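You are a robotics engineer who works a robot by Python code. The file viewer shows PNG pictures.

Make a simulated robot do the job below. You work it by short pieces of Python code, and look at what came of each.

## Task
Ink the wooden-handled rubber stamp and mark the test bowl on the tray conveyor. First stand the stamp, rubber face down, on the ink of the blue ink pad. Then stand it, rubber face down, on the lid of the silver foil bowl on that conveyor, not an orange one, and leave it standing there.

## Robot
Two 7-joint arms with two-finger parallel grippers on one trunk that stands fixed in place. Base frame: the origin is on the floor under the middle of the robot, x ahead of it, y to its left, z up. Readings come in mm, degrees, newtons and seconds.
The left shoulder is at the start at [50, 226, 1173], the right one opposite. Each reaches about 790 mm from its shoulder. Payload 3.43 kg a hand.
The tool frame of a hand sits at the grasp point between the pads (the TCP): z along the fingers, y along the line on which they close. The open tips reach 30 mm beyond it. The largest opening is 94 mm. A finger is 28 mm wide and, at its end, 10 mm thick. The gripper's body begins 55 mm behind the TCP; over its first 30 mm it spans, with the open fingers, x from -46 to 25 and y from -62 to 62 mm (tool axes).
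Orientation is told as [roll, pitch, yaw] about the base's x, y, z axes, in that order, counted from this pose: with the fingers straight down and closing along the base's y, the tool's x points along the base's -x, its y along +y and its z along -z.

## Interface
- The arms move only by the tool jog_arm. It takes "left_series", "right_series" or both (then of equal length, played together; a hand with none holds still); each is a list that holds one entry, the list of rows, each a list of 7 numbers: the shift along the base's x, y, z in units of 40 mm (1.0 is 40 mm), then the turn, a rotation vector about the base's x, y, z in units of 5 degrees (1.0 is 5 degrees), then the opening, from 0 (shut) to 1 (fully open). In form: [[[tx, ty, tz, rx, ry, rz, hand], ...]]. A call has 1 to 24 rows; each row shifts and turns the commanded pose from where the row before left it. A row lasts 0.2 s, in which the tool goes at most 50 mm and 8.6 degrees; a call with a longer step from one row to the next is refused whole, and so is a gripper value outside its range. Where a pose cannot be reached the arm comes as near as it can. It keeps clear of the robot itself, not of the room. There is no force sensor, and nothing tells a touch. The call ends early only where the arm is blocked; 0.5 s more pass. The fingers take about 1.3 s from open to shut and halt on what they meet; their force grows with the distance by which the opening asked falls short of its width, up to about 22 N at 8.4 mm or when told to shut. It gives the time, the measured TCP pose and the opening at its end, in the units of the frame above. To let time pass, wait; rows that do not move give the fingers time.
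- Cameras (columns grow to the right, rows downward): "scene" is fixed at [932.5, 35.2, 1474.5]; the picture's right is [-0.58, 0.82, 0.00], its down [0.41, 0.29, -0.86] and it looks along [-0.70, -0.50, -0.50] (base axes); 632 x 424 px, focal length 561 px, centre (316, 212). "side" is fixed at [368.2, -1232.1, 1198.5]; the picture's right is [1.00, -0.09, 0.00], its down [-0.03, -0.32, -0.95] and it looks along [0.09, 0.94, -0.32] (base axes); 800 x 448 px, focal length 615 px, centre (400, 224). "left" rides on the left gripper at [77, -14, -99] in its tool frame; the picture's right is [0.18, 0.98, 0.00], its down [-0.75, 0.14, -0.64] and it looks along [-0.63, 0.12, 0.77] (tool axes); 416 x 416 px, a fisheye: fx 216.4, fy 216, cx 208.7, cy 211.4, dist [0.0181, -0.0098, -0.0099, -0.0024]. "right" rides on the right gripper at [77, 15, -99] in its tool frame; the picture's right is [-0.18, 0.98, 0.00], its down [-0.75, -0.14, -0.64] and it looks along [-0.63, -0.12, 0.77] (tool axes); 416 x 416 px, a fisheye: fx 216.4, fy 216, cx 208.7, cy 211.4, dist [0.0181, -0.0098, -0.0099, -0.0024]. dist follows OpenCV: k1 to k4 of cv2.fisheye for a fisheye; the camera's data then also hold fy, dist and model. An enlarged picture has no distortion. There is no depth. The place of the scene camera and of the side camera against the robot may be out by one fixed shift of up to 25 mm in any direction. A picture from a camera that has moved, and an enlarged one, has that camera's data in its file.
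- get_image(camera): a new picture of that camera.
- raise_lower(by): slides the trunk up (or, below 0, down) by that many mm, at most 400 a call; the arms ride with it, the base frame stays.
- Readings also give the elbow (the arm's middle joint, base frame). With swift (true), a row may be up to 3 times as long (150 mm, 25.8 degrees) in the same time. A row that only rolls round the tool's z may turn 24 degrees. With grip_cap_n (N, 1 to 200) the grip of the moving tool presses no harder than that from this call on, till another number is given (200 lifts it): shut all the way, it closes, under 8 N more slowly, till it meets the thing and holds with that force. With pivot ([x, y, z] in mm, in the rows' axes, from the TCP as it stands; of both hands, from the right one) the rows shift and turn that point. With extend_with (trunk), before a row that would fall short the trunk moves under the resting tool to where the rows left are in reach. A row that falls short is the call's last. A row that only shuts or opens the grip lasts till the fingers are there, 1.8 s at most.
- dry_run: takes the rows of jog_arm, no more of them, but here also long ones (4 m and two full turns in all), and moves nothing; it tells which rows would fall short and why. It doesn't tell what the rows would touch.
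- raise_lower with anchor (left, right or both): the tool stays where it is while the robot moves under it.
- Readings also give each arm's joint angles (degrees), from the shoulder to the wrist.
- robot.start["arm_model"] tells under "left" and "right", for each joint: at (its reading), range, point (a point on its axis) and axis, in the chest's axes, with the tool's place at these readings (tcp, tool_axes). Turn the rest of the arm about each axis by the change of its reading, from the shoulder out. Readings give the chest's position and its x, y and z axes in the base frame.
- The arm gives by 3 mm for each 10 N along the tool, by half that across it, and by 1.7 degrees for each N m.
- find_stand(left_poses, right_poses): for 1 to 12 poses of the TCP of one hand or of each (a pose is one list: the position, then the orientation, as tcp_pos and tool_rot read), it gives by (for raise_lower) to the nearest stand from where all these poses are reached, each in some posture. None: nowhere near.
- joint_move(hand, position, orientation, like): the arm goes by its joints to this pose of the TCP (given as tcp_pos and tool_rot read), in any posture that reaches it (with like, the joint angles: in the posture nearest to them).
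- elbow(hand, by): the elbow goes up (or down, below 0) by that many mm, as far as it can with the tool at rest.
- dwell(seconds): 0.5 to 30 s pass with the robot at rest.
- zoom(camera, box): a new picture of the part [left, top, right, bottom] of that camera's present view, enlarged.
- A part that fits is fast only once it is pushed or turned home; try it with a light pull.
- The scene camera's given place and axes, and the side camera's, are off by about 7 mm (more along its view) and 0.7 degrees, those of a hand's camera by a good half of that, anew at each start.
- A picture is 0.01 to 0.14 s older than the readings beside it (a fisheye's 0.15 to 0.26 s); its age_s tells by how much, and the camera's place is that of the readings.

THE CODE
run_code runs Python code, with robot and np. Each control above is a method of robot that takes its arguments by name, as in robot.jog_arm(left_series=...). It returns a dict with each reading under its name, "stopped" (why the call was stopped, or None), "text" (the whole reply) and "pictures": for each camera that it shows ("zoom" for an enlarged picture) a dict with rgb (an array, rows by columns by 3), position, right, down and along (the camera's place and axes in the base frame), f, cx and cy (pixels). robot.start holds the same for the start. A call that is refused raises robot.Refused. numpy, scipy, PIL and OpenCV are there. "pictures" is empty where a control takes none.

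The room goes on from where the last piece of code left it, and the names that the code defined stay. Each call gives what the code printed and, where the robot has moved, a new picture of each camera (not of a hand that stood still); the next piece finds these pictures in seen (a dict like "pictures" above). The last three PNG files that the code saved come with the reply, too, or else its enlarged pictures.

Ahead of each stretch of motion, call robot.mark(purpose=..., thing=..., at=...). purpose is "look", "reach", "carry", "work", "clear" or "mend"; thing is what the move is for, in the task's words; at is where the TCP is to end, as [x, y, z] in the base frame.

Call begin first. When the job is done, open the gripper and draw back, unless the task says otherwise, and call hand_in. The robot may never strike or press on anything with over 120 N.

Request:
begin()

```text
The code runs in /workdir/runs/start0.
t: 0.0
left_tcp_pos: [345.6, -27.0, 1142.4]
left_tool_rot: [0.0, 0.0, 0.0]
left_gripper_width: 94.0
left_joint angles: [108.6, 10.4, -79.3, 98.4, -69.5, 100.6, -88.3]
left_elbow: [334.8, 259.5, 1272.7]
right_tcp_pos: [244.6, -328.5, 1083.3]
right_tool_rot: [0.0, 0.0, 0.0]
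right_gripper_width: 94.0
right_joint angles: [40.4, 101.6, -17.8, 140.0, -66.4, 97.6, -134.2]
right_elbow: [29.0, -521.9, 1228.4]
trunk travel left (down, up): [-200.0, 67.0]
chest position: [-0.2, 0.4, 1172.2]
chest axes: [[1.0, 0.0, 0.0], [0.0, 1.0, 0.0], [0.0, 0.0, 1.0]]
at 0 s; pictures: scene, right, left, side
```

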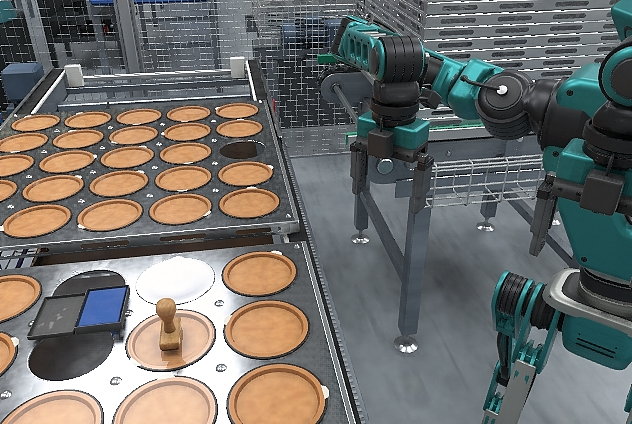

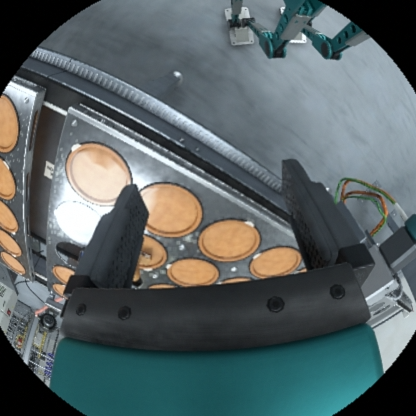

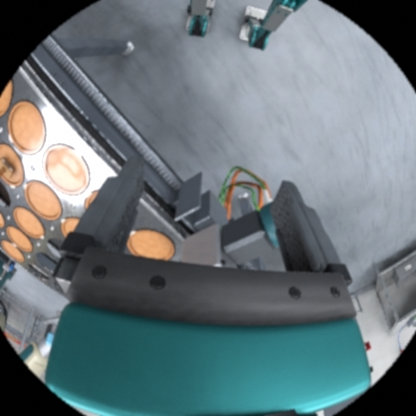

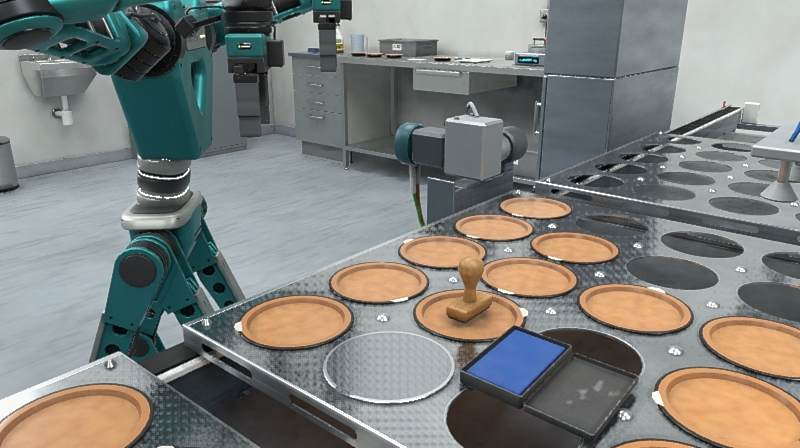

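```python
import json
print(robot.start.keys())
print(robot.start['arm_model'])
for k,p in robot.start['pictures'].items():
    print(k,{a:b for a,b in p.items() if a!='rgb'})
from PIL import Image
Z={}
def z(cam,box,name):
    r=robot.zoom(camera=cam,box=box)
    p=r['pictures']['zoom']; Z[name]=p
    Image.fromarray(p['rgb']).save(name+'.png')
    print(name,p['rgb'].shape,{a:b for a,b in p.items() if a!='rgb'})
    return p
z('scene',[10,240,250,400],'sc1')
z('side',[310,240,660,440],'sd1')
```

```text
dict_keys(['stopped', 'text', 't', 'left_tcp_pos', 'left_tool_rot', 'left_gripper_width', 'left_joint angles', 'left_elbow', 'right_tcp_pos', 'right_tool_rot', 'right_gripper_width', 'right_joint angles', 'right_elbow', 'trunk travel left (down, up)', 'chest position', 'chest axes', 'pictures', 'arm_model'])
{'left': {'at': [108.56, 10.44, -79.26, 98.44, -69.52, 100.61, -88.29], 'range': [[-66.0, 170.0], [-23.0, 147.0], [-147.0, 147.0], [2.0, 144.0], [-164.0, 164.0], [-115.0, 115.0], [-172.0, 172.0]], 'point': [[50.0, 161.2, 0.0], [50.0, 225.6, 0.0], [135.0, 242.1, 28.5], [335.4, 261.4, 99.8], [351.5, 169.7, 124.0], [345.8, -26.7, 161.0], [345.8, -26.7, 106.0]], 'axis': [[0.0, -1.0, 0.0], [-0.3183, 0.0, 0.948], [-0.9323, -0.1813, -0.313], [0.3448, -0.1832, -0.9206], [0.0285, 0.9824, -0.1849], [0.9996, -0.029, 0.0], [0.0, 0.0007, 1.0]], 'slides': [False, False, False, False, False, False, False], 'tcp': [345.8, -26.8, -29.0], 'tool_axes': [[-1.0, -0.0008, 0.0], [-0.0008, 1.0, -0.0007], [0.0, -0.0007, -1.0]]}, 'right': {'at': [40.42, 101.56, -17.78, 140.04, -66.41, 97.64, -134.18], 'range': [[-66.0, 170.0], [-23.0, 147.0], [-147.0, 147.0], [2.0, 144.0], [-164.0, 164.0], [-115.0, 115.0], [-172.0, 172.0]], 'point': [[50.0, -161.2, 0.0], [50.0, -225.6, 0.0], [38.2, -314.9,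 13.9], [28.9, -524.5, 54.2], [106.2, -471.1, 74.6], [244.1, -328.8, 101.3], [244.1, -328.8, 46.3]], 'axis': [[0.0, -1.0, 0.0], [-0.7613, 0.0, -0.6484], [-0.13, -0.9797, 0.1526], [-0.3724, 0.1909, 0.9082], [0.6898, 0.7116, 0.1333], [-0.718, 0.696, -0.0001], [0.0002, 0.0001, -1.0]], 'slides': [False, False, False, False, False, False, False], 'tcp': [244.2, -328.8, -88.7], 'tool_axes': [[-1.0, -0.0012, -0.0002], [-0.0012, 1.0, 0.0001], [0.0002, 0.0001, -1.0]]}}
scene {'position': array([ 932.5,   35.2, 1474.5]), 'right': array([-0.5792,  0.8152,  0.    ]), 'down': array([ 0.4098,  0.2912, -0.8645]), 'along': array([-0.7047, -0.5007, -0.5027]), 'f': 561.3, 'cx': 316.0, 'cy': 212.0, 'age_s': 0.087}
right {'position': array([ 166.4, -314.1, 1184.5]), 'right': array([ 1.838e-01,  9.829e-01, -9.000e-04]), 'down': array([ 0.7527, -0.1401,  0.6433]), 'along': array([ 0.6322, -0.1189, -0.7657]), 'f': 216.4, 'cx': 208.7, 'cy': 211.4, 'fy': 216.0, 'dist': array([ 0.0181, -0.0098, -0.0099, -0.0024]), 'model': 'fisheye', 'age_s': 0.225}
left {'position': array([ 267.9,  -41.5, 1242.7]), 'right': array([-1.827e-01,  9.832e-01, -3.000e-04]), 'down': array([0.7526, 0.14  , 0.6434]), 'along': array([ 0.6326,  0.1174, -0.7655]), 'f': 216.4, 'cx': 208.7, 'cy': 211.4, 'fy': 216.0, 'dist': array([ 0.0181, -0.0098, -0.0099, -0.0024]), 'model': 'fisheye', 'age_s': 0.238}
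side {'position': array([  368.2, -1232.1,  1198.5]), 'right': array([ 0.996 , -0.0897,  0.    ]), 'down': array([-0.0288, -0.3194, -0.9472]), 'along': array([ 0.085 ,  0.9434, -0.3207]), 'f': 615.4, 'cx': 400.0, 'cy': 224.0, 'age_s': 0.087}
sc1 (424, 632, 3) {'position': array([ 932.5,   35.2, 1474.5]), 'right': array([-0.5792,  0.8152,  0.    ]), 'down': array([ 0.4098,  0.2912, -0.8645]), 'along': array([-0.7047, -0.5007, -0.5027]), 'f': 1478.0, 'cx': 805.8, 'cy': -72.4, 'age_s': 0.087}
sd1 (448, 800, 3) {'position': array([  368.2, -1232.1,  1198.5]), 'right': array([ 0.996 , -0.0897,  0.    ]), 'down': array([-0.0288, -0.3194, -0.9472]), 'along': array([ 0.085 ,  0.9434, -0.3207]), 'f': 1378.6, 'cx': 209.6, 'cy': -35.8, 'age_s': 0.087}
at 0 s; pictures: sc1.png, sd1.png
```

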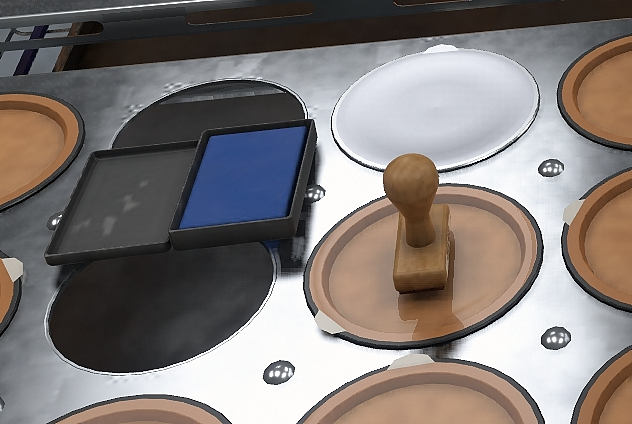

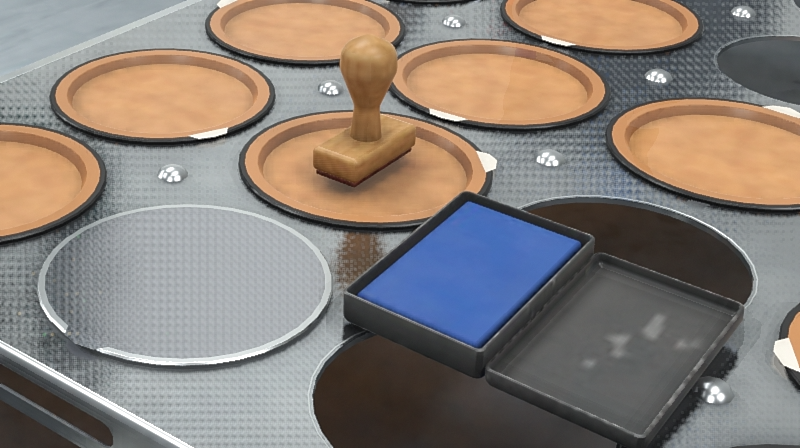

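```python
z('scene',[120,285,226,365],'sc_st')
z('side',[410,245,544,335],'sd_st')
z('scene',[20,265,140,350],'sc_pad')
```

```text
sc_st (424, 632, 3) {'position': array([ 932.5,   35.2, 1474.5]), 'right': array([-0.5792,  0.8152,  0.    ]), 'down': array([ 0.4098,  0.2912, -0.8645]), 'along': array([-0.7047, -0.5007, -0.5027]), 'f': 2974.8, 'cx': 1073.9, 'cy': -386.9, 'age_s': 0.087}
sd_st (448, 800, 3) {'position': array([  368.2, -1232.1,  1198.5]), 'right': array([ 0.996 , -0.0897,  0.    ]), 'down': array([-0.0288, -0.3194, -0.9472]), 'along': array([ 0.085 ,  0.9434, -0.3207]), 'f': 3063.5, 'cx': 16.7, 'cy': -104.5, 'age_s': 0.087}
sc_pad (424, 632, 3) {'position': array([ 932.5,   35.2, 1474.5]), 'right': array([-0.5792,  0.8152,  0.    ]), 'down': array([ 0.4098,  0.2912, -0.8645]), 'along': array([-0.7047, -0.5007, -0.5027]), 'f': 2799.8, 'cx': 1493.2, 'cy': -264.4, 'age_s': 0.087}
at 0 s; pictures: sc_st.png, sd_st.png, sc_pad.png
```

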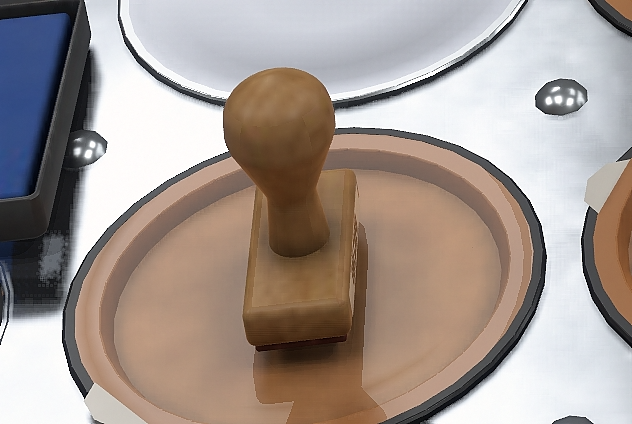

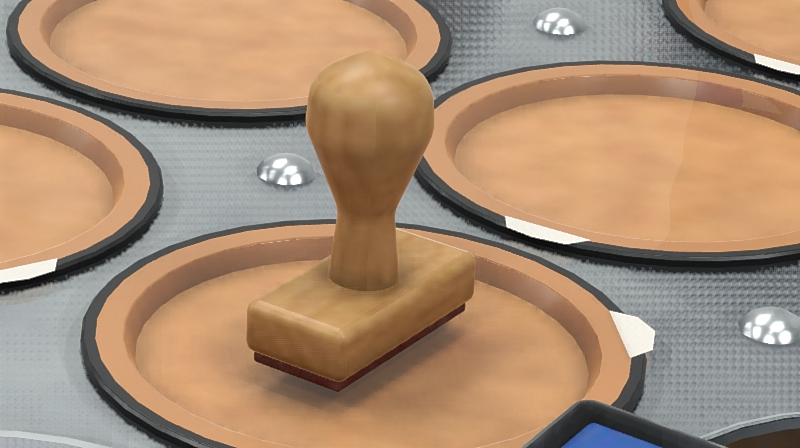

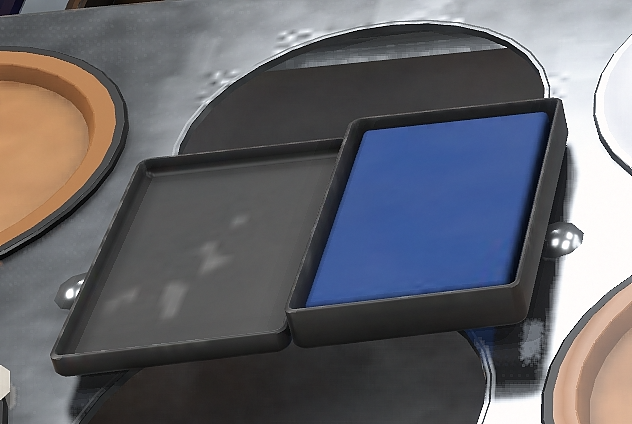

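```python
z('side',[450,315,650,445],'sd_pad')
z('scene',[120,240,230,315],'sc_b')
z('side',[310,315,470,415],'sd_b')
```

```text
sd_pad (448, 800, 3) {'position': array([  368.2, -1232.1,  1198.5]), 'right': array([ 0.996 , -0.0897,  0.    ]), 'down': array([-0.0288, -0.3194, -0.9472]), 'along': array([ 0.085 ,  0.9434, -0.3207]), 'f': 2120.9, 'cx': -116.9, 'cy': -313.6, 'age_s': 0.087}
sc_b (424, 632, 3) {'position': array([ 932.5,   35.2, 1474.5]), 'right': array([-0.5792,  0.8152,  0.    ]), 'down': array([ 0.4098,  0.2912, -0.8645]), 'along': array([-0.7047, -0.5007, -0.5027]), 'f': 3173.1, 'cx': 1113.1, 'cy': -158.3, 'age_s': 0.087}
sd_b (448, 800, 3) {'position': array([  368.2, -1232.1,  1198.5]), 'right': array([ 0.996 , -0.0897,  0.    ]), 'down': array([-0.0288, -0.3194, -0.9472]), 'along': array([ 0.085 ,  0.9434, -0.3207]), 'f': 2757.1, 'cx': 444.8, 'cy': -407.7, 'age_s': 0.087}
at 0 s; pictures: sd_pad.png, sc_b.png, sd_b.png
```

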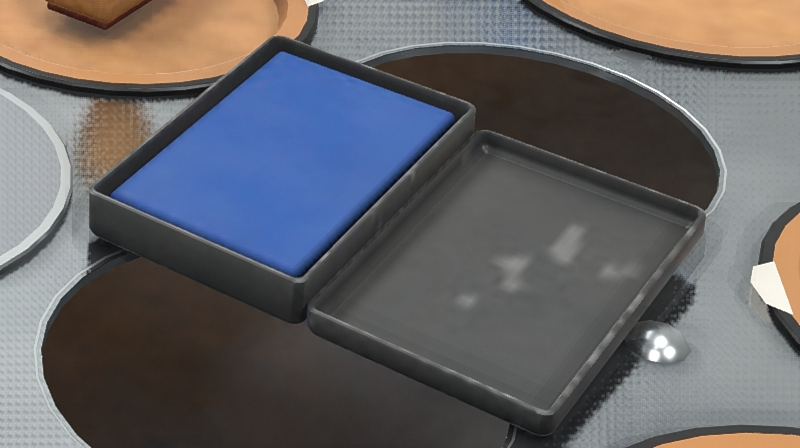

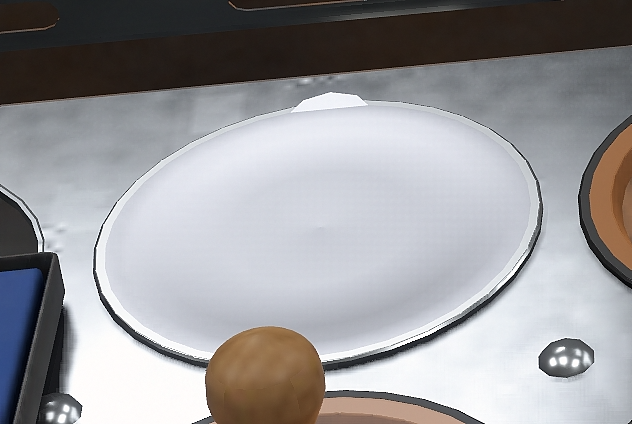

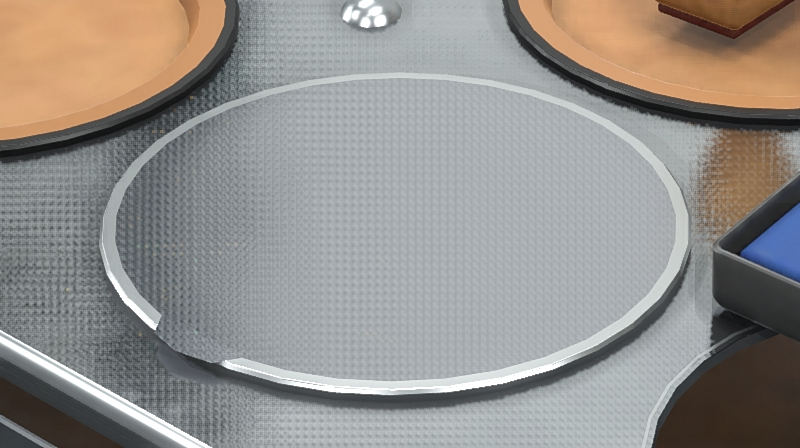

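```python
import cv2
def ray(p,u,v):
    if p.get('model')=='fisheye':
        K=np.array([[p['f'],0,p['cx']],[0,p['fy'],p['cy']],[0,0,1.]])
        x,y=cv2.fisheye.undistortPoints(np.array([[[u,v]]],float),K,np.array(p['dist']))[0,0]
    else:
        x=(u-p['cx'])/p['f']; y=(v-p['cy'])/p['f']
    d=p['along']+x*p['right']+y*p['down']
    return np.array(p['position'],float),d/np.linalg.norm(d)
def tri(*obs):
    A=np.zeros((3,3));b=np.zeros(3);R=[]
    for p,u,v in obs:
        if isinstance(p,str):p=Z[p]
        o,d=ray(p,u,v);M=np.eye(3)-np.outer(d,d);A+=M;b+=M@o;R.append((o,M))
    X=np.linalg.solve(A,b)
    return X.round(1),[round(float(np.linalg.norm(M@(X-o))),1) for o,M in R]
def onz(p,u,v,zz):
    if isinstance(p,str):p=Z[p]
    o,d=ray(p,u,v);return (o+d*(zz-o[2])/d[2]).round(1)
def proj(p,X):
    if isinstance(p,str):p=Z[p]
    q=np.array(X,float)-p['position'];c=np.array([q@p['right'],q@p['down'],q@p['along']])
    if p.get('model')=='fisheye':
        r=np.hypot(c[0],c[1]);th=np.arctan2(r,c[2]);k=p['dist'];td=th*(1+k[0]*th**2+k[1]*th**4+k[2]*th**6+k[3]*th**8)
        return np.array([p['cx']+p['f']*td*c[0]/r,p['cy']+p['fy']*td*c[1]/r])
    return np.array([p['cx']+p['f']*c[0]/c[2],p['cy']+p['f']*c[1]/c[2]])
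print('knob',tri(('sc_st',279,122),('sd_st',370,113)))
print('neck',tri(('sc_st',299,240),('sd_st',363,275)))
print('padBR',tri(('sc_pad',524,287),('sd_pad',280,37)))
print('padBL',tri(('sc_pad',289,311),('sd_pad',474,106)))
print('padTL',tri(('sc_pad',352,120),('sd_pad',303,284)))
print('padTR',tri(('sc_pad',560,99),('sd_pad',90,192)))
print('lid corner',tri(('sc_pad',52,357),('sd_pad',704,210)),tri(('sc_pad',141,160),('sd_pad',548,417)))
print('bowl',tri(('sc_b',320,229),('sd_b',396,222)))
print('tab',tri(('sc_b',330,94),('sd_b',180,362)))
print('rivet',tri(('sc_b',566,358),('sd_b',371,12)))
print('rivet',tri(('sc_st',86,148),('sd_pad',0,0))[0]*0)
print('rubber corner', tri(('sc_st',256,351),('sd_st',465,309)))
```

```text
knob (array([ 515.7, -547.7,  907.4]), [1.3, 1.3])
neck (array([ 516.1, -546.7,  863. ]), [0.9, 0.9])
padBR (array([ 552. , -621.4,  865.9]), [2.5, 2.5])
padBL (array([ 601. , -672.6,  866.2]), [0.6, 0.6])
padTL (array([ 525.4, -749.7,  859.6]), [1.0, 1.0])
padTR (array([ 475.7, -699.1,  859.9]), [1.3, 1.3])
lid corner (array([ 652.5, -723.5,  858.6]), [0.2, 0.2]) (array([ 575.9, -800.4,  851.7]), [0.0, 0.0])
bowl (array([ 406.8, -656.7,  845.1]), [1.7, 1.7])
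tab (array([ 354.5, -710.1,  846.4]), [2.9, 2.9])
rivet (array([ 407.7, -546.3,  844.3]), [2.0, 2.0])
rivet [ 0. -0.  0.]
rubber corner (array([ 545.2, -536. ,  847. ]), [1.0, 1.0])
at 0 s; pictures: none, as the robot has not moved
```

```python
# stamp block corners
for n,(u,v) in dict(a=(254,360),b=(339,392),c=(465,309)).items(): print('side',n,onz('sd_st',u,v,847))
for n,(u,v) in dict(c=(256,351),d=(346,341)).items(): print('scene',n,onz('sc_st',u,v,847))
for th in (20,30,35,40,45):
    P=[[516,-547,907,0,-th,-38],[538,-686,925,0,-th,-45],[538,-686,965,0,-th,-45],[407,-657,907,0,-th,-48]]
    try:
        r=robot.find_stand(right_poses=P); print(th,r['text'])
    except Exception as e: print(th,e)
z('scene',[320,20,470,230],'sc_h')
z('side',[190,0,330,150],'sd_h')
z('right',[40,160,200,320],'r0')
```

```text
side a [ 487.6 -559.8  847. ]
side b [ 505.4 -578.2  847. ]
side c [ 546.  -536.9  847. ]
scene c [ 544.2 -535.8  847. ]
scene d [ 526.  -517.3  847. ]
20 by: None
30 by: None
35 by: -100.0
40 by: -100.0
45 by: -100.0
sc_h (424, 632, 3) {'position': array([ 932.5,   35.2, 1474.5]), 'right': array([-0.5792,  0.8152,  0.    ]), 'down': array([ 0.4098,  0.2912, -0.8645]), 'along': array([-0.7047, -0.5007, -0.5027]), 'f': 1133.3, 'cx': 156.5, 'cy': 387.7, 'age_s': 0.087}
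sd_h (448, 800, 3) {'position': array([  368.2, -1232.1,  1198.5]), 'right': array([ 0.996 , -0.0897,  0.    ]), 'down': array([-0.0288, -0.3194, -0.9472]), 'along': array([ 0.085 ,  0.9434, -0.3207]), 'f': 1838.1, 'cx': 818.1, 'cy': 669.0, 'age_s': 0.087}
r0 (416, 416, 3) {'position': array([ 166.4, -314.1, 1184.5]), 'right': array([ 1.838e-01,  9.829e-01, -9.000e-04]), 'down': array([ 0.7527, -0.1401,  0.6433]), 'along': array([ 0.6322, -0.1189, -0.7657]), 'f': 385.4, 'cx': 431.3, 'cy': 127.9, 'age_s': 0.225}
at 0 s; pictures: scene, side, sc_h.png, sd_h.png, r0.png
```

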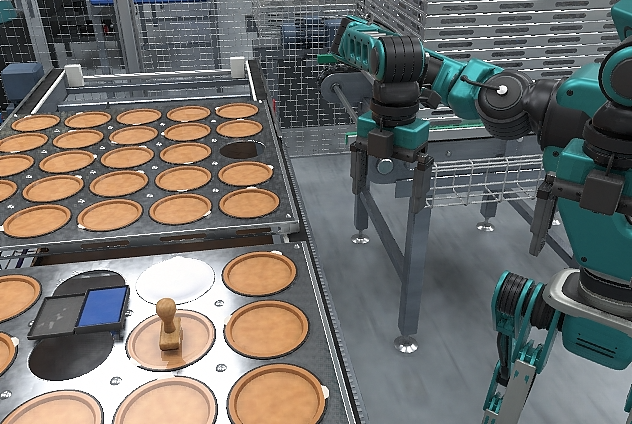

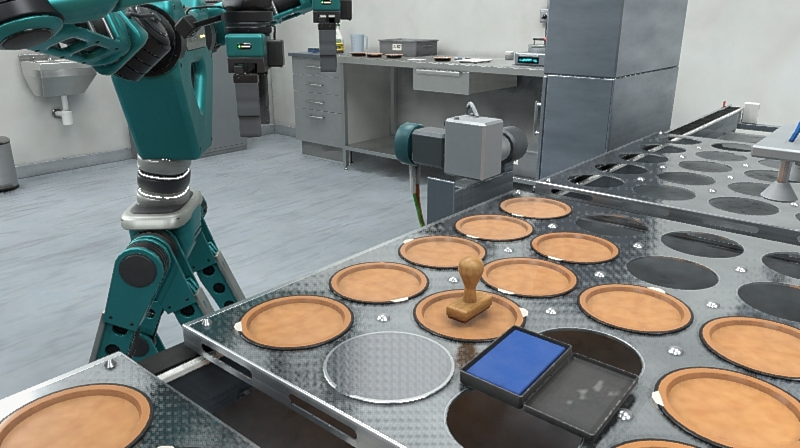

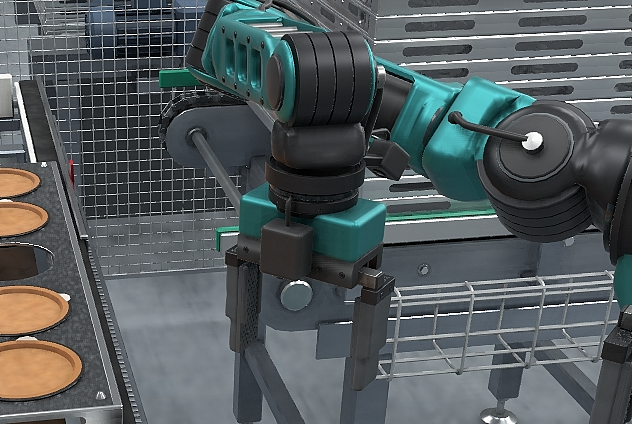

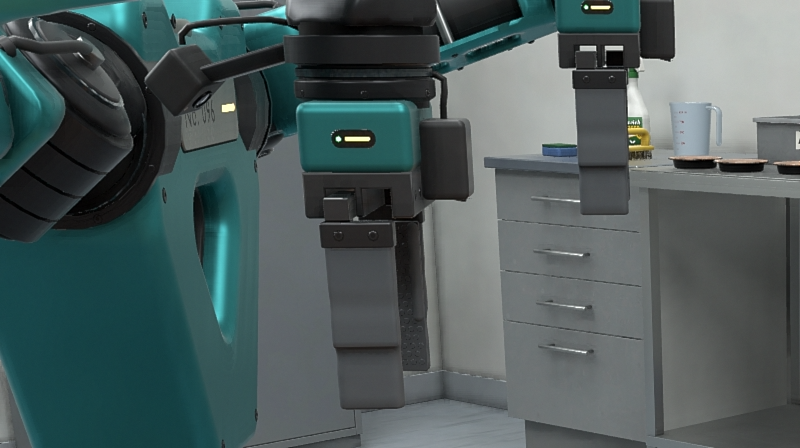

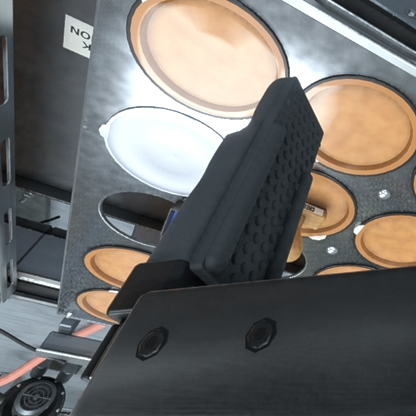

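```python
for nm,T in (('R',np.array([244.6,-328.5,1083.3])),('L',np.array([345.6,-27,1142.4]))):
  for dy in (-57,-47,47,57):
    print(nm,dy,[proj('sd_h',T+[dx,dy,-30]).round(0) for dx in(-14,14)],[proj('sc_h',T+[dx,dy,-30]).round(0) for dx in(-14,14)])
from scipy.spatial.transform import Rotation as Rot
def RM(rpy): return Rot.from_euler('xyz',rpy,degrees=True)
def rows_between(p0,r0,p1,r1,g0,g1,n,ease=True):
    p0=np.array(p0,float);p1=np.array(p1,float)
    rv=(RM(r1)*RM(r0).inv()).as_rotvec(degrees=True)
    t=np.linspace(0,1,n+1); s=(1-np.cos(np.pi*t))/2 if ease else t
    return [list((p1-p0)*(s[i+1]-s[i])/40)+list(rv*(s[i+1]-s[i])/5)+[g0+(g1-g0)*t[i+1]] for i in range(n)]
p0=[244.6,-328.5,1083.3]
for th in (35,40,45):
    O=[0,-th,-45]
    W=[[470,-500,985],[516,-547,905],[516,-547,960],[538,-686,960],[538,-686,920],[407,-657,950],[407,-657,903]]
    rows=rows_between(p0,[0,0,0],W[0],O,1,1,10,False)
    for a,b in zip(W[:-1],W[1:]): rows+=rows_between(a,O,b,O,1,1,2,False)
    print(th,robot.dry_run(right_series=[rows])['text'])
```

```text
R -57 [array([348., 385.]), array([411., 384.])] [array([235., 331.]), array([216., 344.])]
R -47 [array([352., 381.]), array([414., 380.])] [array([246., 334.]), array([227., 348.])]
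R 47 [array([379., 349.]), array([435., 348.])] [array([351., 367.]), array([334., 382.])]
R 57 [array([382., 346.]), array([438., 345.])] [array([363., 371.]), array([346., 386.])]
L -57 [array([587., 198.]), array([633., 197.])] [array([584., 442.]), array([569., 464.])]
L -47 [array([587., 196.]), array([633., 196.])] [array([601., 448.]), array([586., 470.])]
L 47 [array([591., 185.]), array([634., 185.])] [array([777., 503.]), array([767., 529.])]
L 57 [array([592., 184.]), array([634., 184.])] [array([797., 509.]), array([788., 536.])]
35 every row is in reach
40 every row is in reach
45 every row is in reach
at 0 s; pictures: scene, side
```

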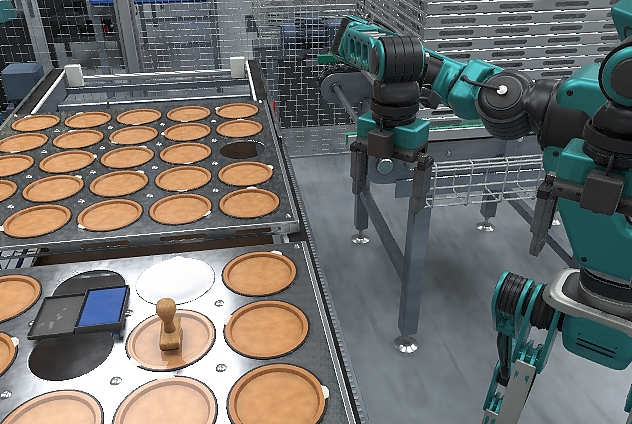

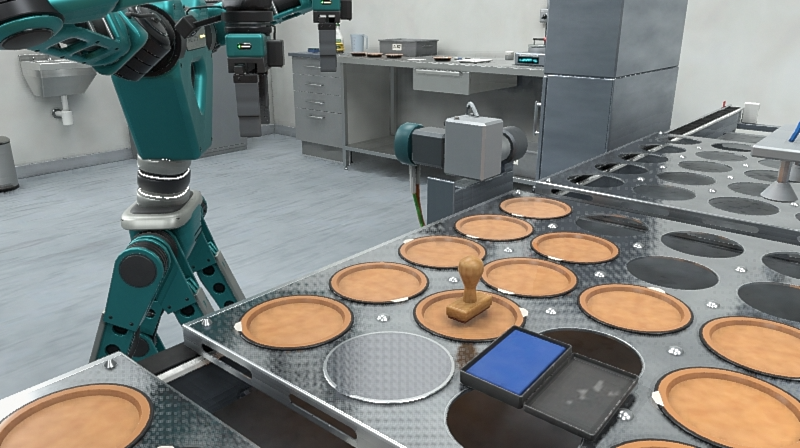

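```python
O=[0,-40,-44.5]
tz=RM(O).apply([0,0,-1]); print(tz)
K=np.array([521,-553,915.])
pre=K-100*tz
robot.mark(purpose='reach',thing='wooden-handled rubber stamp',at=[float(v) for v in K])
r=robot.jog_arm(right_series=[rows_between(p0,[0,0,0],pre,O,1,0.8,12)])
cmd=pre.copy()
print(r['text'])
```

```text
[ 0.45846855 -0.45053579 -0.76604444]
t: 3.3
left_tcp_pos: [345.5, -27.0, 1142.4]
left_tool_rot: [0.0, 0.0, 0.0]
left_gripper_width: 94.0
left_joint angles: [108.6, 10.4, -79.3, 98.4, -69.5, 100.6, -88.3]
left_elbow: [334.8, 259.5, 1272.7]
right_tcp_pos: [474.9, -507.9, 992.8]
right_tool_rot: [0.0, -40.0, -44.5]
right_gripper_width: 75.0
right_joint angles: [32.2, 75.6, -29.9, 105.9, -137.8, 80.6, -111.7]
right_elbow: [112.4, -515.8, 1108.8]
right joints allow a turn about the tool's z of: [310.0, -60.0]
trunk travel left (down, up): [-200.0, 67.0]
chest position: [-0.3, 0.4, 1172.2]
chest axes: [[1.0, 0.0, 0.0001], [0.0, 1.0, 0.0], [-0.0001, 0.0, 1.0]]
at 3 s; pictures: scene, right, side
```

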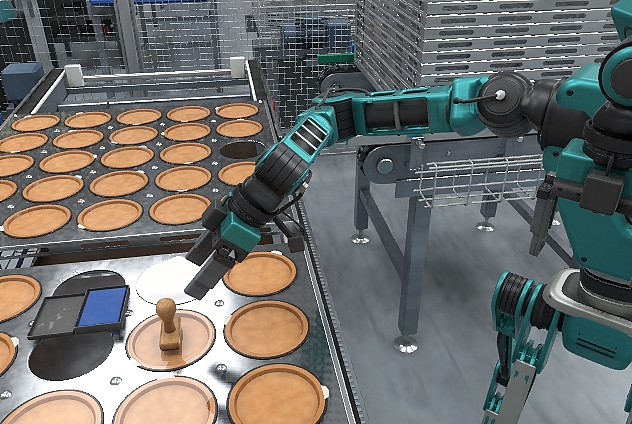

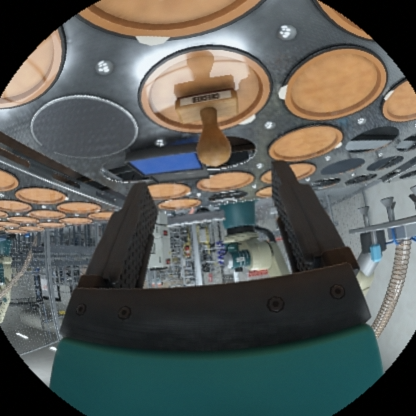

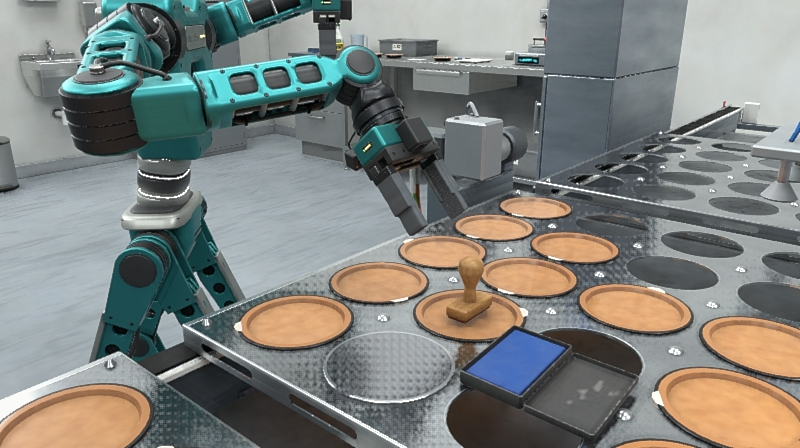

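```python
z('right',[160,70,260,180],'r1')
z('scene',[140,235,260,365],'sc2')
z('side',[380,170,520,330],'sd2')
Z['r1full']=seen['right']
```

```text
r1 (416, 416, 3) {'position': array([ 397.5, -412.1, 1019.4]), 'right': array([0.7893, 0.6027, 0.1168]), 'down': array([ 0.0199, -0.2153,  0.9763]), 'along': array([ 0.6136, -0.7683, -0.182 ]), 'f': 656.4, 'cx': 202.8, 'cy': 511.9, 'age_s': 0.215}
sc2 (424, 632, 3) {'position': array([ 932.5,   35.2, 1474.5]), 'right': array([-0.5792,  0.8152,  0.    ]), 'down': array([ 0.4098,  0.2912, -0.8645]), 'along': array([-0.7047, -0.5007, -0.5027]), 'f': 1830.7, 'cx': 694.3, 'cy': -75.0, 'age_s': 0.11}
sd2 (448, 800, 3) {'position': array([  368.2, -1232.1,  1198.5]), 'right': array([ 0.996 , -0.0897,  0.    ]), 'down': array([-0.0288, -0.3194, -0.9472]), 'along': array([ 0.085 ,  0.9434, -0.3207]), 'f': 1723.2, 'cx': 260.0, 'cy': 151.2, 'age_s': 0.109}
at 3 s; pictures: r1.png, sc2.png, sd2.png
```

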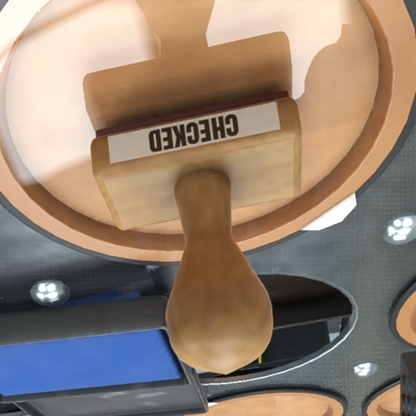

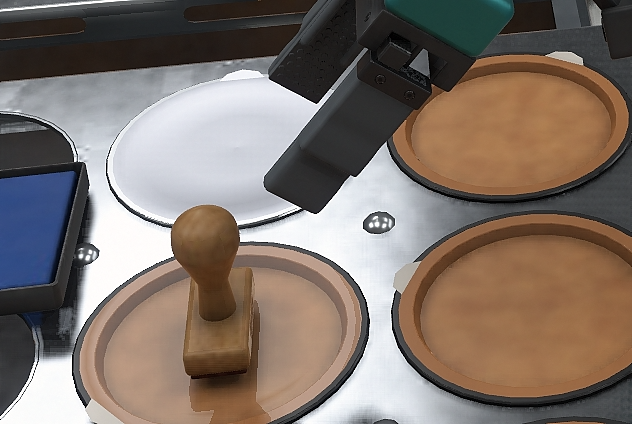

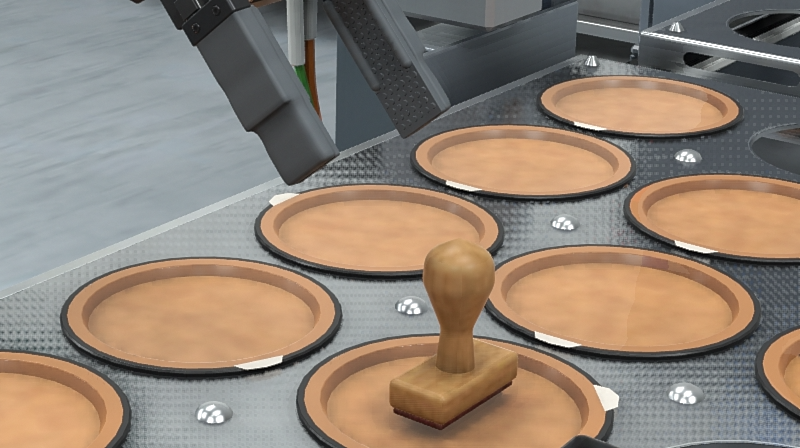

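```python
z('right',[100,115,230,215],'r1pad')
z('right',[20,70,150,190],'r1bowl')
```

```text
r1pad (416, 416, 3) {'position': array([ 397.5, -412.1, 1019.4]), 'right': array([0.7893, 0.6027, 0.1168]), 'down': array([ 0.0199, -0.2153,  0.9763]), 'along': array([ 0.6136, -0.7683, -0.182 ]), 'f': 597.9, 'cx': 352.7, 'cy': 359.2, 'age_s': 0.215}
r1bowl (416, 416, 3) {'position': array([ 397.5, -412.1, 1019.4]), 'right': array([0.7893, 0.6027, 0.1168]), 'down': array([ 0.0199, -0.2153,  0.9763]), 'along': array([ 0.6136, -0.7683, -0.182 ]), 'f': 313.8, 'cx': 503.3, 'cy': 412.8, 'age_s': 0.215}
at 3 s; pictures: r1pad.png, r1bowl.png
```

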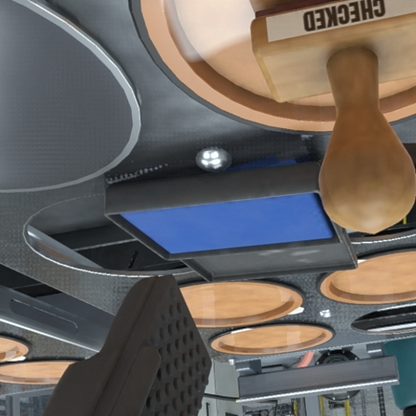

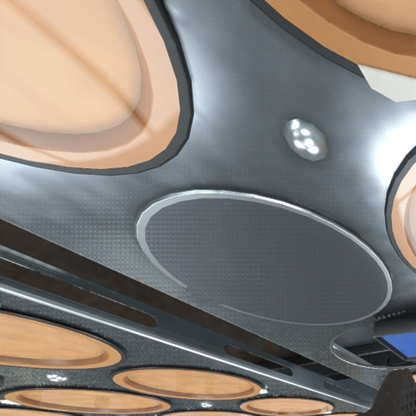

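```python
from scipy.optimize import least_squares
import copy
R0=np.diag([-1.,1,-1])
def toolR(rpy): return RM(rpy).as_matrix()@R0
def tp(T,rpy,q): return np.array(T,float)+toolR(rpy)@np.array(q,float)
T1=[474.9,-507.9,992.8]; T0=[244.6,-328.5,1083.3]; TL=[345.6,-27,1142.4]
CAM={}  # picture -> camera, tool rot
for k in Z:
    CAM[k]=('scene',None) if k.startswith('sc') else ('side',None) if k.startswith('sd') else ('right',O)
CAM['r0']=('right',[0,0,0])
known=[('sc2',263,183,tp(T1,O,[-14,47.5,30])),('sc2',316,214,tp(T1,O,[14,47.5,30])),
('sc2',269,79,tp(T1,O,[-14,-37.5,30])),('sc2',319,104,tp(T1,O,[14,-37.5,30])),
('sd2',286,185,tp(T1,O,[14,-47.5,30])),('sd2',328,161,tp(T1,O,[-14,-47.5,30])),
('sd2',403,138,tp(T1,O,[14,37.5,30])),('sd2',444,111,tp(T1,O,[-14,37.5,30])),
('sd_h',341,408,tp(T0,[0,0,0],[14,-57,30])),('sd_h',404,407,tp(T0,[0,0,0],[-14,-57,30])),
('sd_h',580,214,tp(TL,[0,0,0],[14,-57,30])),('sd_h',629,214,tp(TL,[0,0,0],[-14,-57,30])),
('sc_h',358,391,tp(T0,[0,0,0],[-14,57,30])),('sc_h',376,377,tp(T0,[0,0,0],[14,57,30]))]
pts={
'knob':[('sc_st',279,122),('sd_st',370,113),('r1',219,318)],
'neck':[('sc_st',299,240),('sd_st',363,275),('r1',203,187)],
'padBR':[('sc_pad',524,287),('sd_pad',280,37)],
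'padBL':[('sc_pad',289,311),('sd_pad',474,106),('r1pad',343,240)],
'padTL':[('sc_pad',352,120),('sd_pad',303,284),('r1pad',168,259)],
'padTR':[('sc_pad',560,99),('sd_pad',90,192),('r1pad',105,213)],
'lid1':[('sc_pad',52,357),('sd_pad',704,210),('r1pad',357,266)],
'lid2':[('sc_pad',141,160),('sd_pad',548,417),('r1pad',214,280)],
'riv1':[('sc_b',566,358),('sd_b',371,12),('r1bowl',305,139)],
'riv2':[('sc_st',86,148),('r1',49,293),('r1pad',213,158)],
'riv3':[('sc1',278,372),('sd1',549,158),('r1',402,229)],
'riv4':[('sc1',555,338),('sd1',330,88)],
'rub_a':[('sd_st',254,360),('r1',96,131)],
'rub_b':[('sc_st',346,341),('r1',288,91)],
'rub_c':[('sc_st',256,351),('sd_st',465,309)],
}
def adj(name,x):
    p=dict(Z[name]);c,rpy=CAM[name]
    if c=='scene': dt=x[0:3]+x[3:6];dr=x[6:9]
    elif c=='side': dt=x[0:3]+x[9:12];dr=x[12:15]
    else:
        Rt=toolR(rpy);dt=Rt@x[15:18];dr=Rt@x[18:21]
    Rr=Rot.from_rotvec(dr,degrees=True)
    p['position']=p['position']+dt
    for a in('right','down','along'):p[a]=Rr.apply(p[a])
    return p
def ba(show=True):
    names=list(pts)
    x0=np.r_[np.zeros(21),np.concatenate([tri(*pts[n])[0] for n in names])]
    def res(x,det=False):
        out=[x[0:3]/13,x[3:6]/5,x[6:9]/0.5,x[9:12]/5,x[12:15]/0.5,x[15:18]/2.5,x[18:21]/0.3]
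        C={k:adj(k,x) for k in CAM}
        D=[]
        def e(k,u,v,X,s):
            p=C[k];d=(X-p['position'])@p['along'];r=(proj(p,X)-[u,v])*d/p['f'];D.append((k,r.round(1)));return r/s
        for k,u,v,X in known: out.append(e(k,u,v,X,1.2))
        for i,n in enumerate(names):
            for k,u,v in pts[n]: out.append(e(k,u,v,x[21+3*i:24+3*i],0.8));D[-1]=(n,)+D[-1]
        return D if det else np.concatenate(out)
    s=least_squares(res,x0,loss='soft_l1')
    P={n:s.x[21+3*i:24+3*i] for i,n in enumerate(names)}
    if show:
        print(s.x[:21].round(2))
        for n in P:print(n,P[n].round(1))
        print([d for d in res(s.x,True) if np.abs(d[-1]).max()>1.0])
    return s.x[:21],P
X,P=ba()
```

```text
[ 3.65 -5.24  9.97 -0.75 -0.96 -3.65 -0.11 -0.13  0.16  1.3   0.23  7.27
 -0.34 -0.34  0.07  1.93  0.79  9.25  0.14 -0.05  0.21]
knob [ 523.8 -550.6  919.3]
neck [ 524.2 -550.3  875. ]
padBR [ 559.9 -624.2  877.8]
padBL [ 609.9 -674.1  878.4]
padTL [ 534.2 -751.8  871.3]
padTR [ 484.  -702.1  871.5]
lid1 [ 661.3 -725.2  870.7]
lid2 [ 585.7 -801.3  863.3]
riv1 [ 415.  -550.6  855. ]
riv2 [ 522.1 -656.4  856.5]
riv3 [ 631.2 -550.   856.4]
riv4 [ 523.2 -443.   855.6]
rub_a [ 494.7 -562.4  858.7]
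rub_b [ 535.6 -520.9  859.3]
rub_c [ 553.3 -539.3  858.9]
[('sc2', array([-0.2,  1.7])), ('sd2', array([-0. , -1.3])), ('sd2', array([-1.1, -0. ])), ('sc_h', array([0.6, 1.4])), ('padBR', 'sc_pad', array([-1.1,  0.4])), ('padBR', 'sd_pad', array([-1.9, -0.2])), ('lid2', 'r1pad', array([-1.5,  0.2]))]
at 3 s; pictures: none, as the robot has not moved
```

```python
z('scene',[70,275,150,335],'sc_pad2')
z('side',[455,318,585,408],'sd_pad2')
z('right',[110,140,310,260],'r1f')
for k in('sc_pad2','sd_pad2','r1f'): CAM[k]=('scene',None) if k.startswith('sc') else ('side',None) if k.startswith('sd') else ('right',O)
for q in ([14,37.5,30],[-14,37.5,30],[14,-37.5,30],[-14,-37.5,30],[14,47.5,30],[14,-47.5,30]):
    print(q,proj('r1f',tp(T1,O,q)).round(0),proj(adj('r1f',X),tp(T1,O,q)).round(0))
```

```text
sc_pad2 (424, 632, 3) {'position': array([ 932.5,   35.2, 1474.5]), 'right': array([-0.5792,  0.8152,  0.    ]), 'down': array([ 0.4098,  0.2912, -0.8645]), 'along': array([-0.7047, -0.5007, -0.5027]), 'f': 3966.4, 'cx': 1771.7, 'cy': -445.2, 'age_s': 0.11}
sd_pad2 (448, 800, 3) {'position': array([  368.2, -1232.1,  1198.5]), 'right': array([ 0.996 , -0.0897,  0.    ]), 'down': array([-0.0288, -0.3194, -0.9472]), 'along': array([ 0.085 ,  0.9434, -0.3207]), 'f': 3063.5, 'cx': -197.3, 'cy': -467.9, 'age_s': 0.109}
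r1f (416, 416, 3) {'position': array([ 397.5, -412.1, 1019.4]), 'right': array([0.7893, 0.6027, 0.1168]), 'down': array([ 0.0199, -0.2153,  0.9763]), 'along': array([ 0.6136, -0.7683, -0.182 ]), 'f': 402.9, 'cx': 204.6, 'cy': 232.7, 'age_s': 0.215}
[14, 37.5, 30] [307. 117.] [312. 135.]
[-14, 37.5, 30] [309. 186.] [314. 204.]
[14, -37.5, 30] [ 95. 154.] [ 91. 172.]
[-14, -37.5, 30] [120. 215.] [118. 233.]
[14, 47.5, 30] [338. 112.] [344. 129.]
[14, -47.5, 30] [ 69. 158.] [ 64. 176.]
at 3 s; pictures: sc_pad2.png, sd_pad2.png, r1f.png
```

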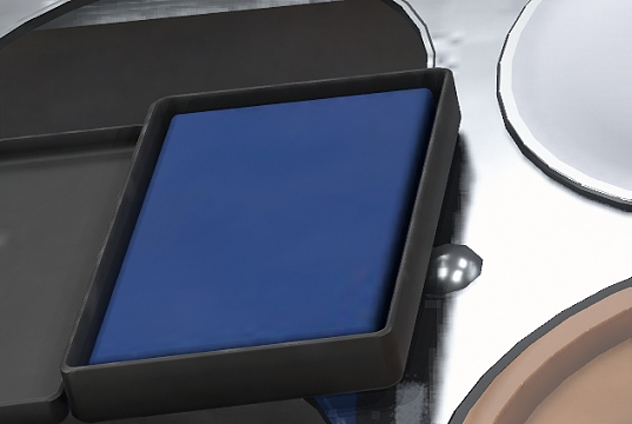

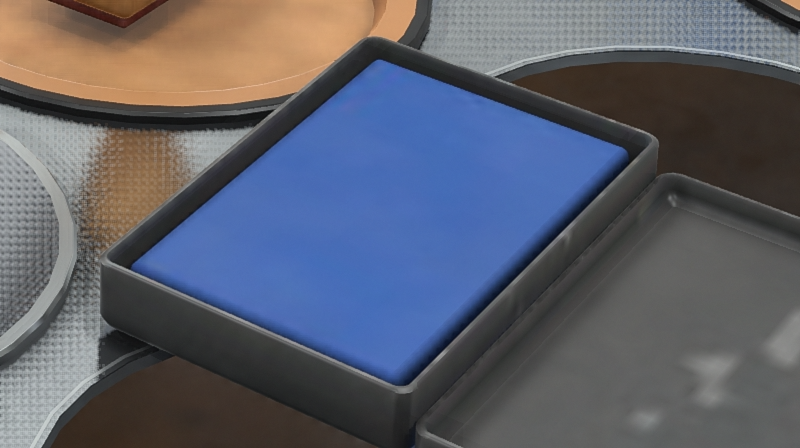

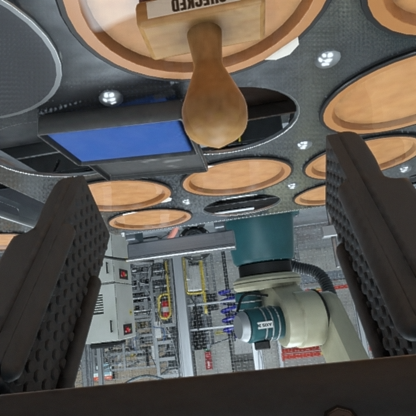

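```python
G=np.array([524.0,-550.6,918.0])
robot.mark(purpose='reach',thing='wooden-handled rubber stamp',at=[float(v) for v in G])
r=robot.jog_arm(right_series=[rows_between(cmd,O,G,O,0.8,0.6,7)])
cmd=G.copy()
print(r['text'])
z('scene',[130,265,240,365],'sc3')
z('side',[410,215,530,335],'sd3')
z('right',[120,110,310,300],'r3')
```

```text
t: 5.4
left_tcp_pos: [345.6, -27.0, 1142.4]
left_tool_rot: [0.0, 0.0, 0.1]
left_gripper_width: 94.0
left_joint angles: [108.6, 10.4, -79.3, 98.4, -69.5, 100.6, -88.3]
left_elbow: [334.8, 259.5, 1272.7]
right_tcp_pos: [523.9, -550.6, 918.7]
right_tool_rot: [-0.2, -39.7, -44.5]
right_gripper_width: 62.1
right_joint angles: [35.0, 64.4, -34.7, 84.9, -144.7, 69.0, -119.9]
right_elbow: [143.7, -496.4, 1066.1]
right joints allow a turn about the tool's z of: [310.0, -60.0]
trunk travel left (down, up): [-200.0, 67.0]
chest position: [-0.2, 0.4, 1172.2]
chest axes: [[1.0, 0.0, 0.0], [0.0, 1.0, 0.0], [0.0, 0.0, 1.0]]
sc3 (424, 632, 3) {'position': array([ 932.5,   35.2, 1474.5]), 'right': array([-0.5792,  0.8152,  0.    ]), 'down': array([ 0.4098,  0.2912, -0.8645]), 'along': array([-0.7047, -0.5007, -0.5027]), 'f': 2379.8, 'cx': 871.4, 'cy': -224.7, 'age_s': 0.08}
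sd3 (448, 800, 3) {'position': array([  368.2, -1232.1,  1198.5]), 'right': array([ 0.996 , -0.0897,  0.    ]), 'down': array([-0.0288, -0.3194, -0.9472]), 'along': array([ 0.085 ,  0.9434, -0.3207]), 'f': 2297.6, 'cx': 138.7, 'cy': 33.6, 'age_s': 0.079}
r3 (416, 416, 3) {'position': array([ 446.1, -454.7,  945.9]), 'right': array([0.7919, 0.5997, 0.1153]), 'down': array([ 0.0223, -0.2171,  0.9759]), 'along': array([ 0.6103, -0.7702, -0.1853]), 'f': 408.4, 'cx': 191.9, 'cy': 223.9, 'age_s': 0.218}
at 5 s; pictures: scene, right, side, sc3.png, sd3.png, r3.png
```

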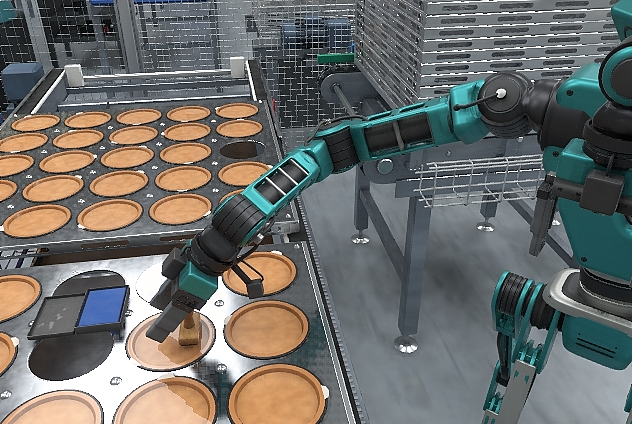

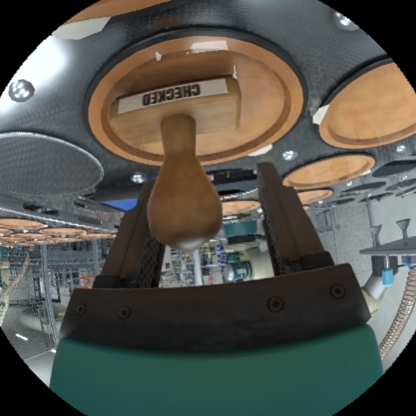

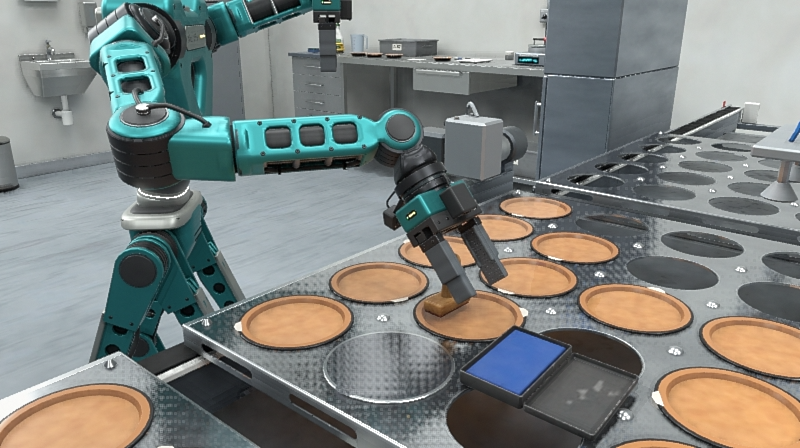

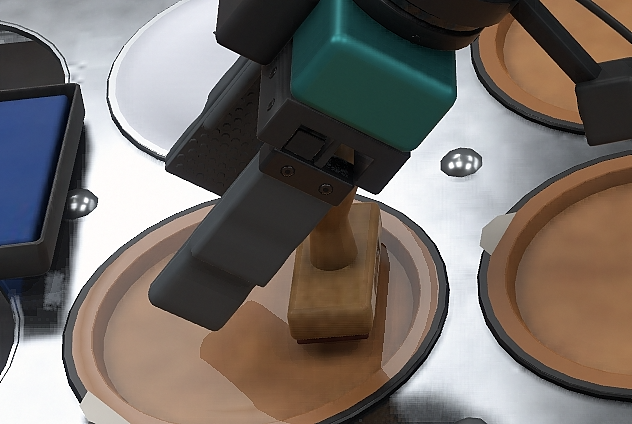

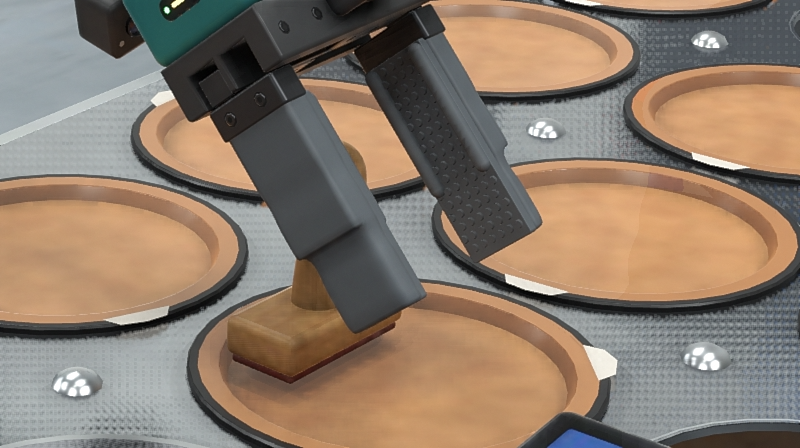

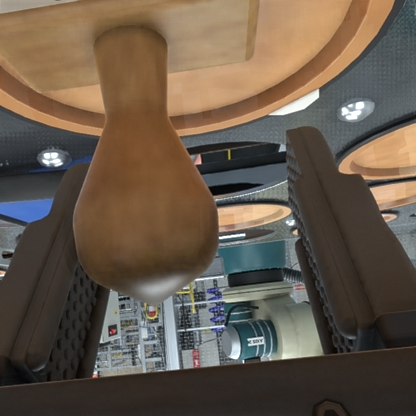

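```python
r=robot.get_image(camera='right'); print(r['text'])
Z['r3full']=r['pictures']['right']
z('right',[90,30,290,180],'r3b')
z('scene',[150,300,230,370],'sc3b')
z('side',[405,270,505,340],'sd3b')
O3=[-0.2,-39.7,-44.5]
for k in Z:
    if k not in CAM: CAM[k]=('scene',None) if k.startswith('sc') else ('side',None) if k.startswith('sd') else ('right',O3)
def T(*obs): return tri(*[(adj(k,X),u,v) for k,u,v in obs])
def ON(k,u,v,zz): return onz(adj(k,X),u,v,zz)
print('neck',T(('sc3',333,257),('sd3',317,300),('r3',131,40)))
print('rub', ON('sd3',233,360,859),ON('sd3',292,383,859),ON('sd3',396,326,859),ON('sc3',298,344,859),ON('sc3',369,337,859))
```

```text
taken
r3b (416, 416, 3) {'position': array([ 446.1, -454.7,  945.9]), 'right': array([0.7919, 0.5997, 0.1153]), 'down': array([ 0.0223, -0.2171,  0.9759]), 'along': array([ 0.6103, -0.7702, -0.1853]), 'f': 296.9, 'cx': 257.0, 'cy': 426.5, 'age_s': 0.218}
sc3b (424, 632, 3) {'position': array([ 932.5,   35.2, 1474.5]), 'right': array([-0.5792,  0.8152,  0.    ]), 'down': array([ 0.4098,  0.2912, -0.8645]), 'along': array([-0.7047, -0.5007, -0.5027]), 'f': 3399.8, 'cx': 1079.2, 'cy': -533.0, 'age_s': 0.08}
sd3b (448, 800, 3) {'position': array([  368.2, -1232.1,  1198.5]), 'right': array([ 0.996 , -0.0897,  0.    ]), 'down': array([-0.0288, -0.3194, -0.9472]), 'along': array([ 0.085 ,  0.9434, -0.3207]), 'f': 3938.8, 'cx': 48.0, 'cy': -294.4, 'age_s': 0.079}
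neck (array([ 498.5, -533.8,  874. ]), [0.5, 0.8, 1.0])
rub [ 468.8 -545.2  859. ] [ 486.2 -563.1  859. ] [ 528.8 -523.9  859. ] [ 528.7 -523.5  859. ] [ 511.  -504.8  859. ]
at 5 s; pictures: r3b.png, sc3b.png, sd3b.png
```

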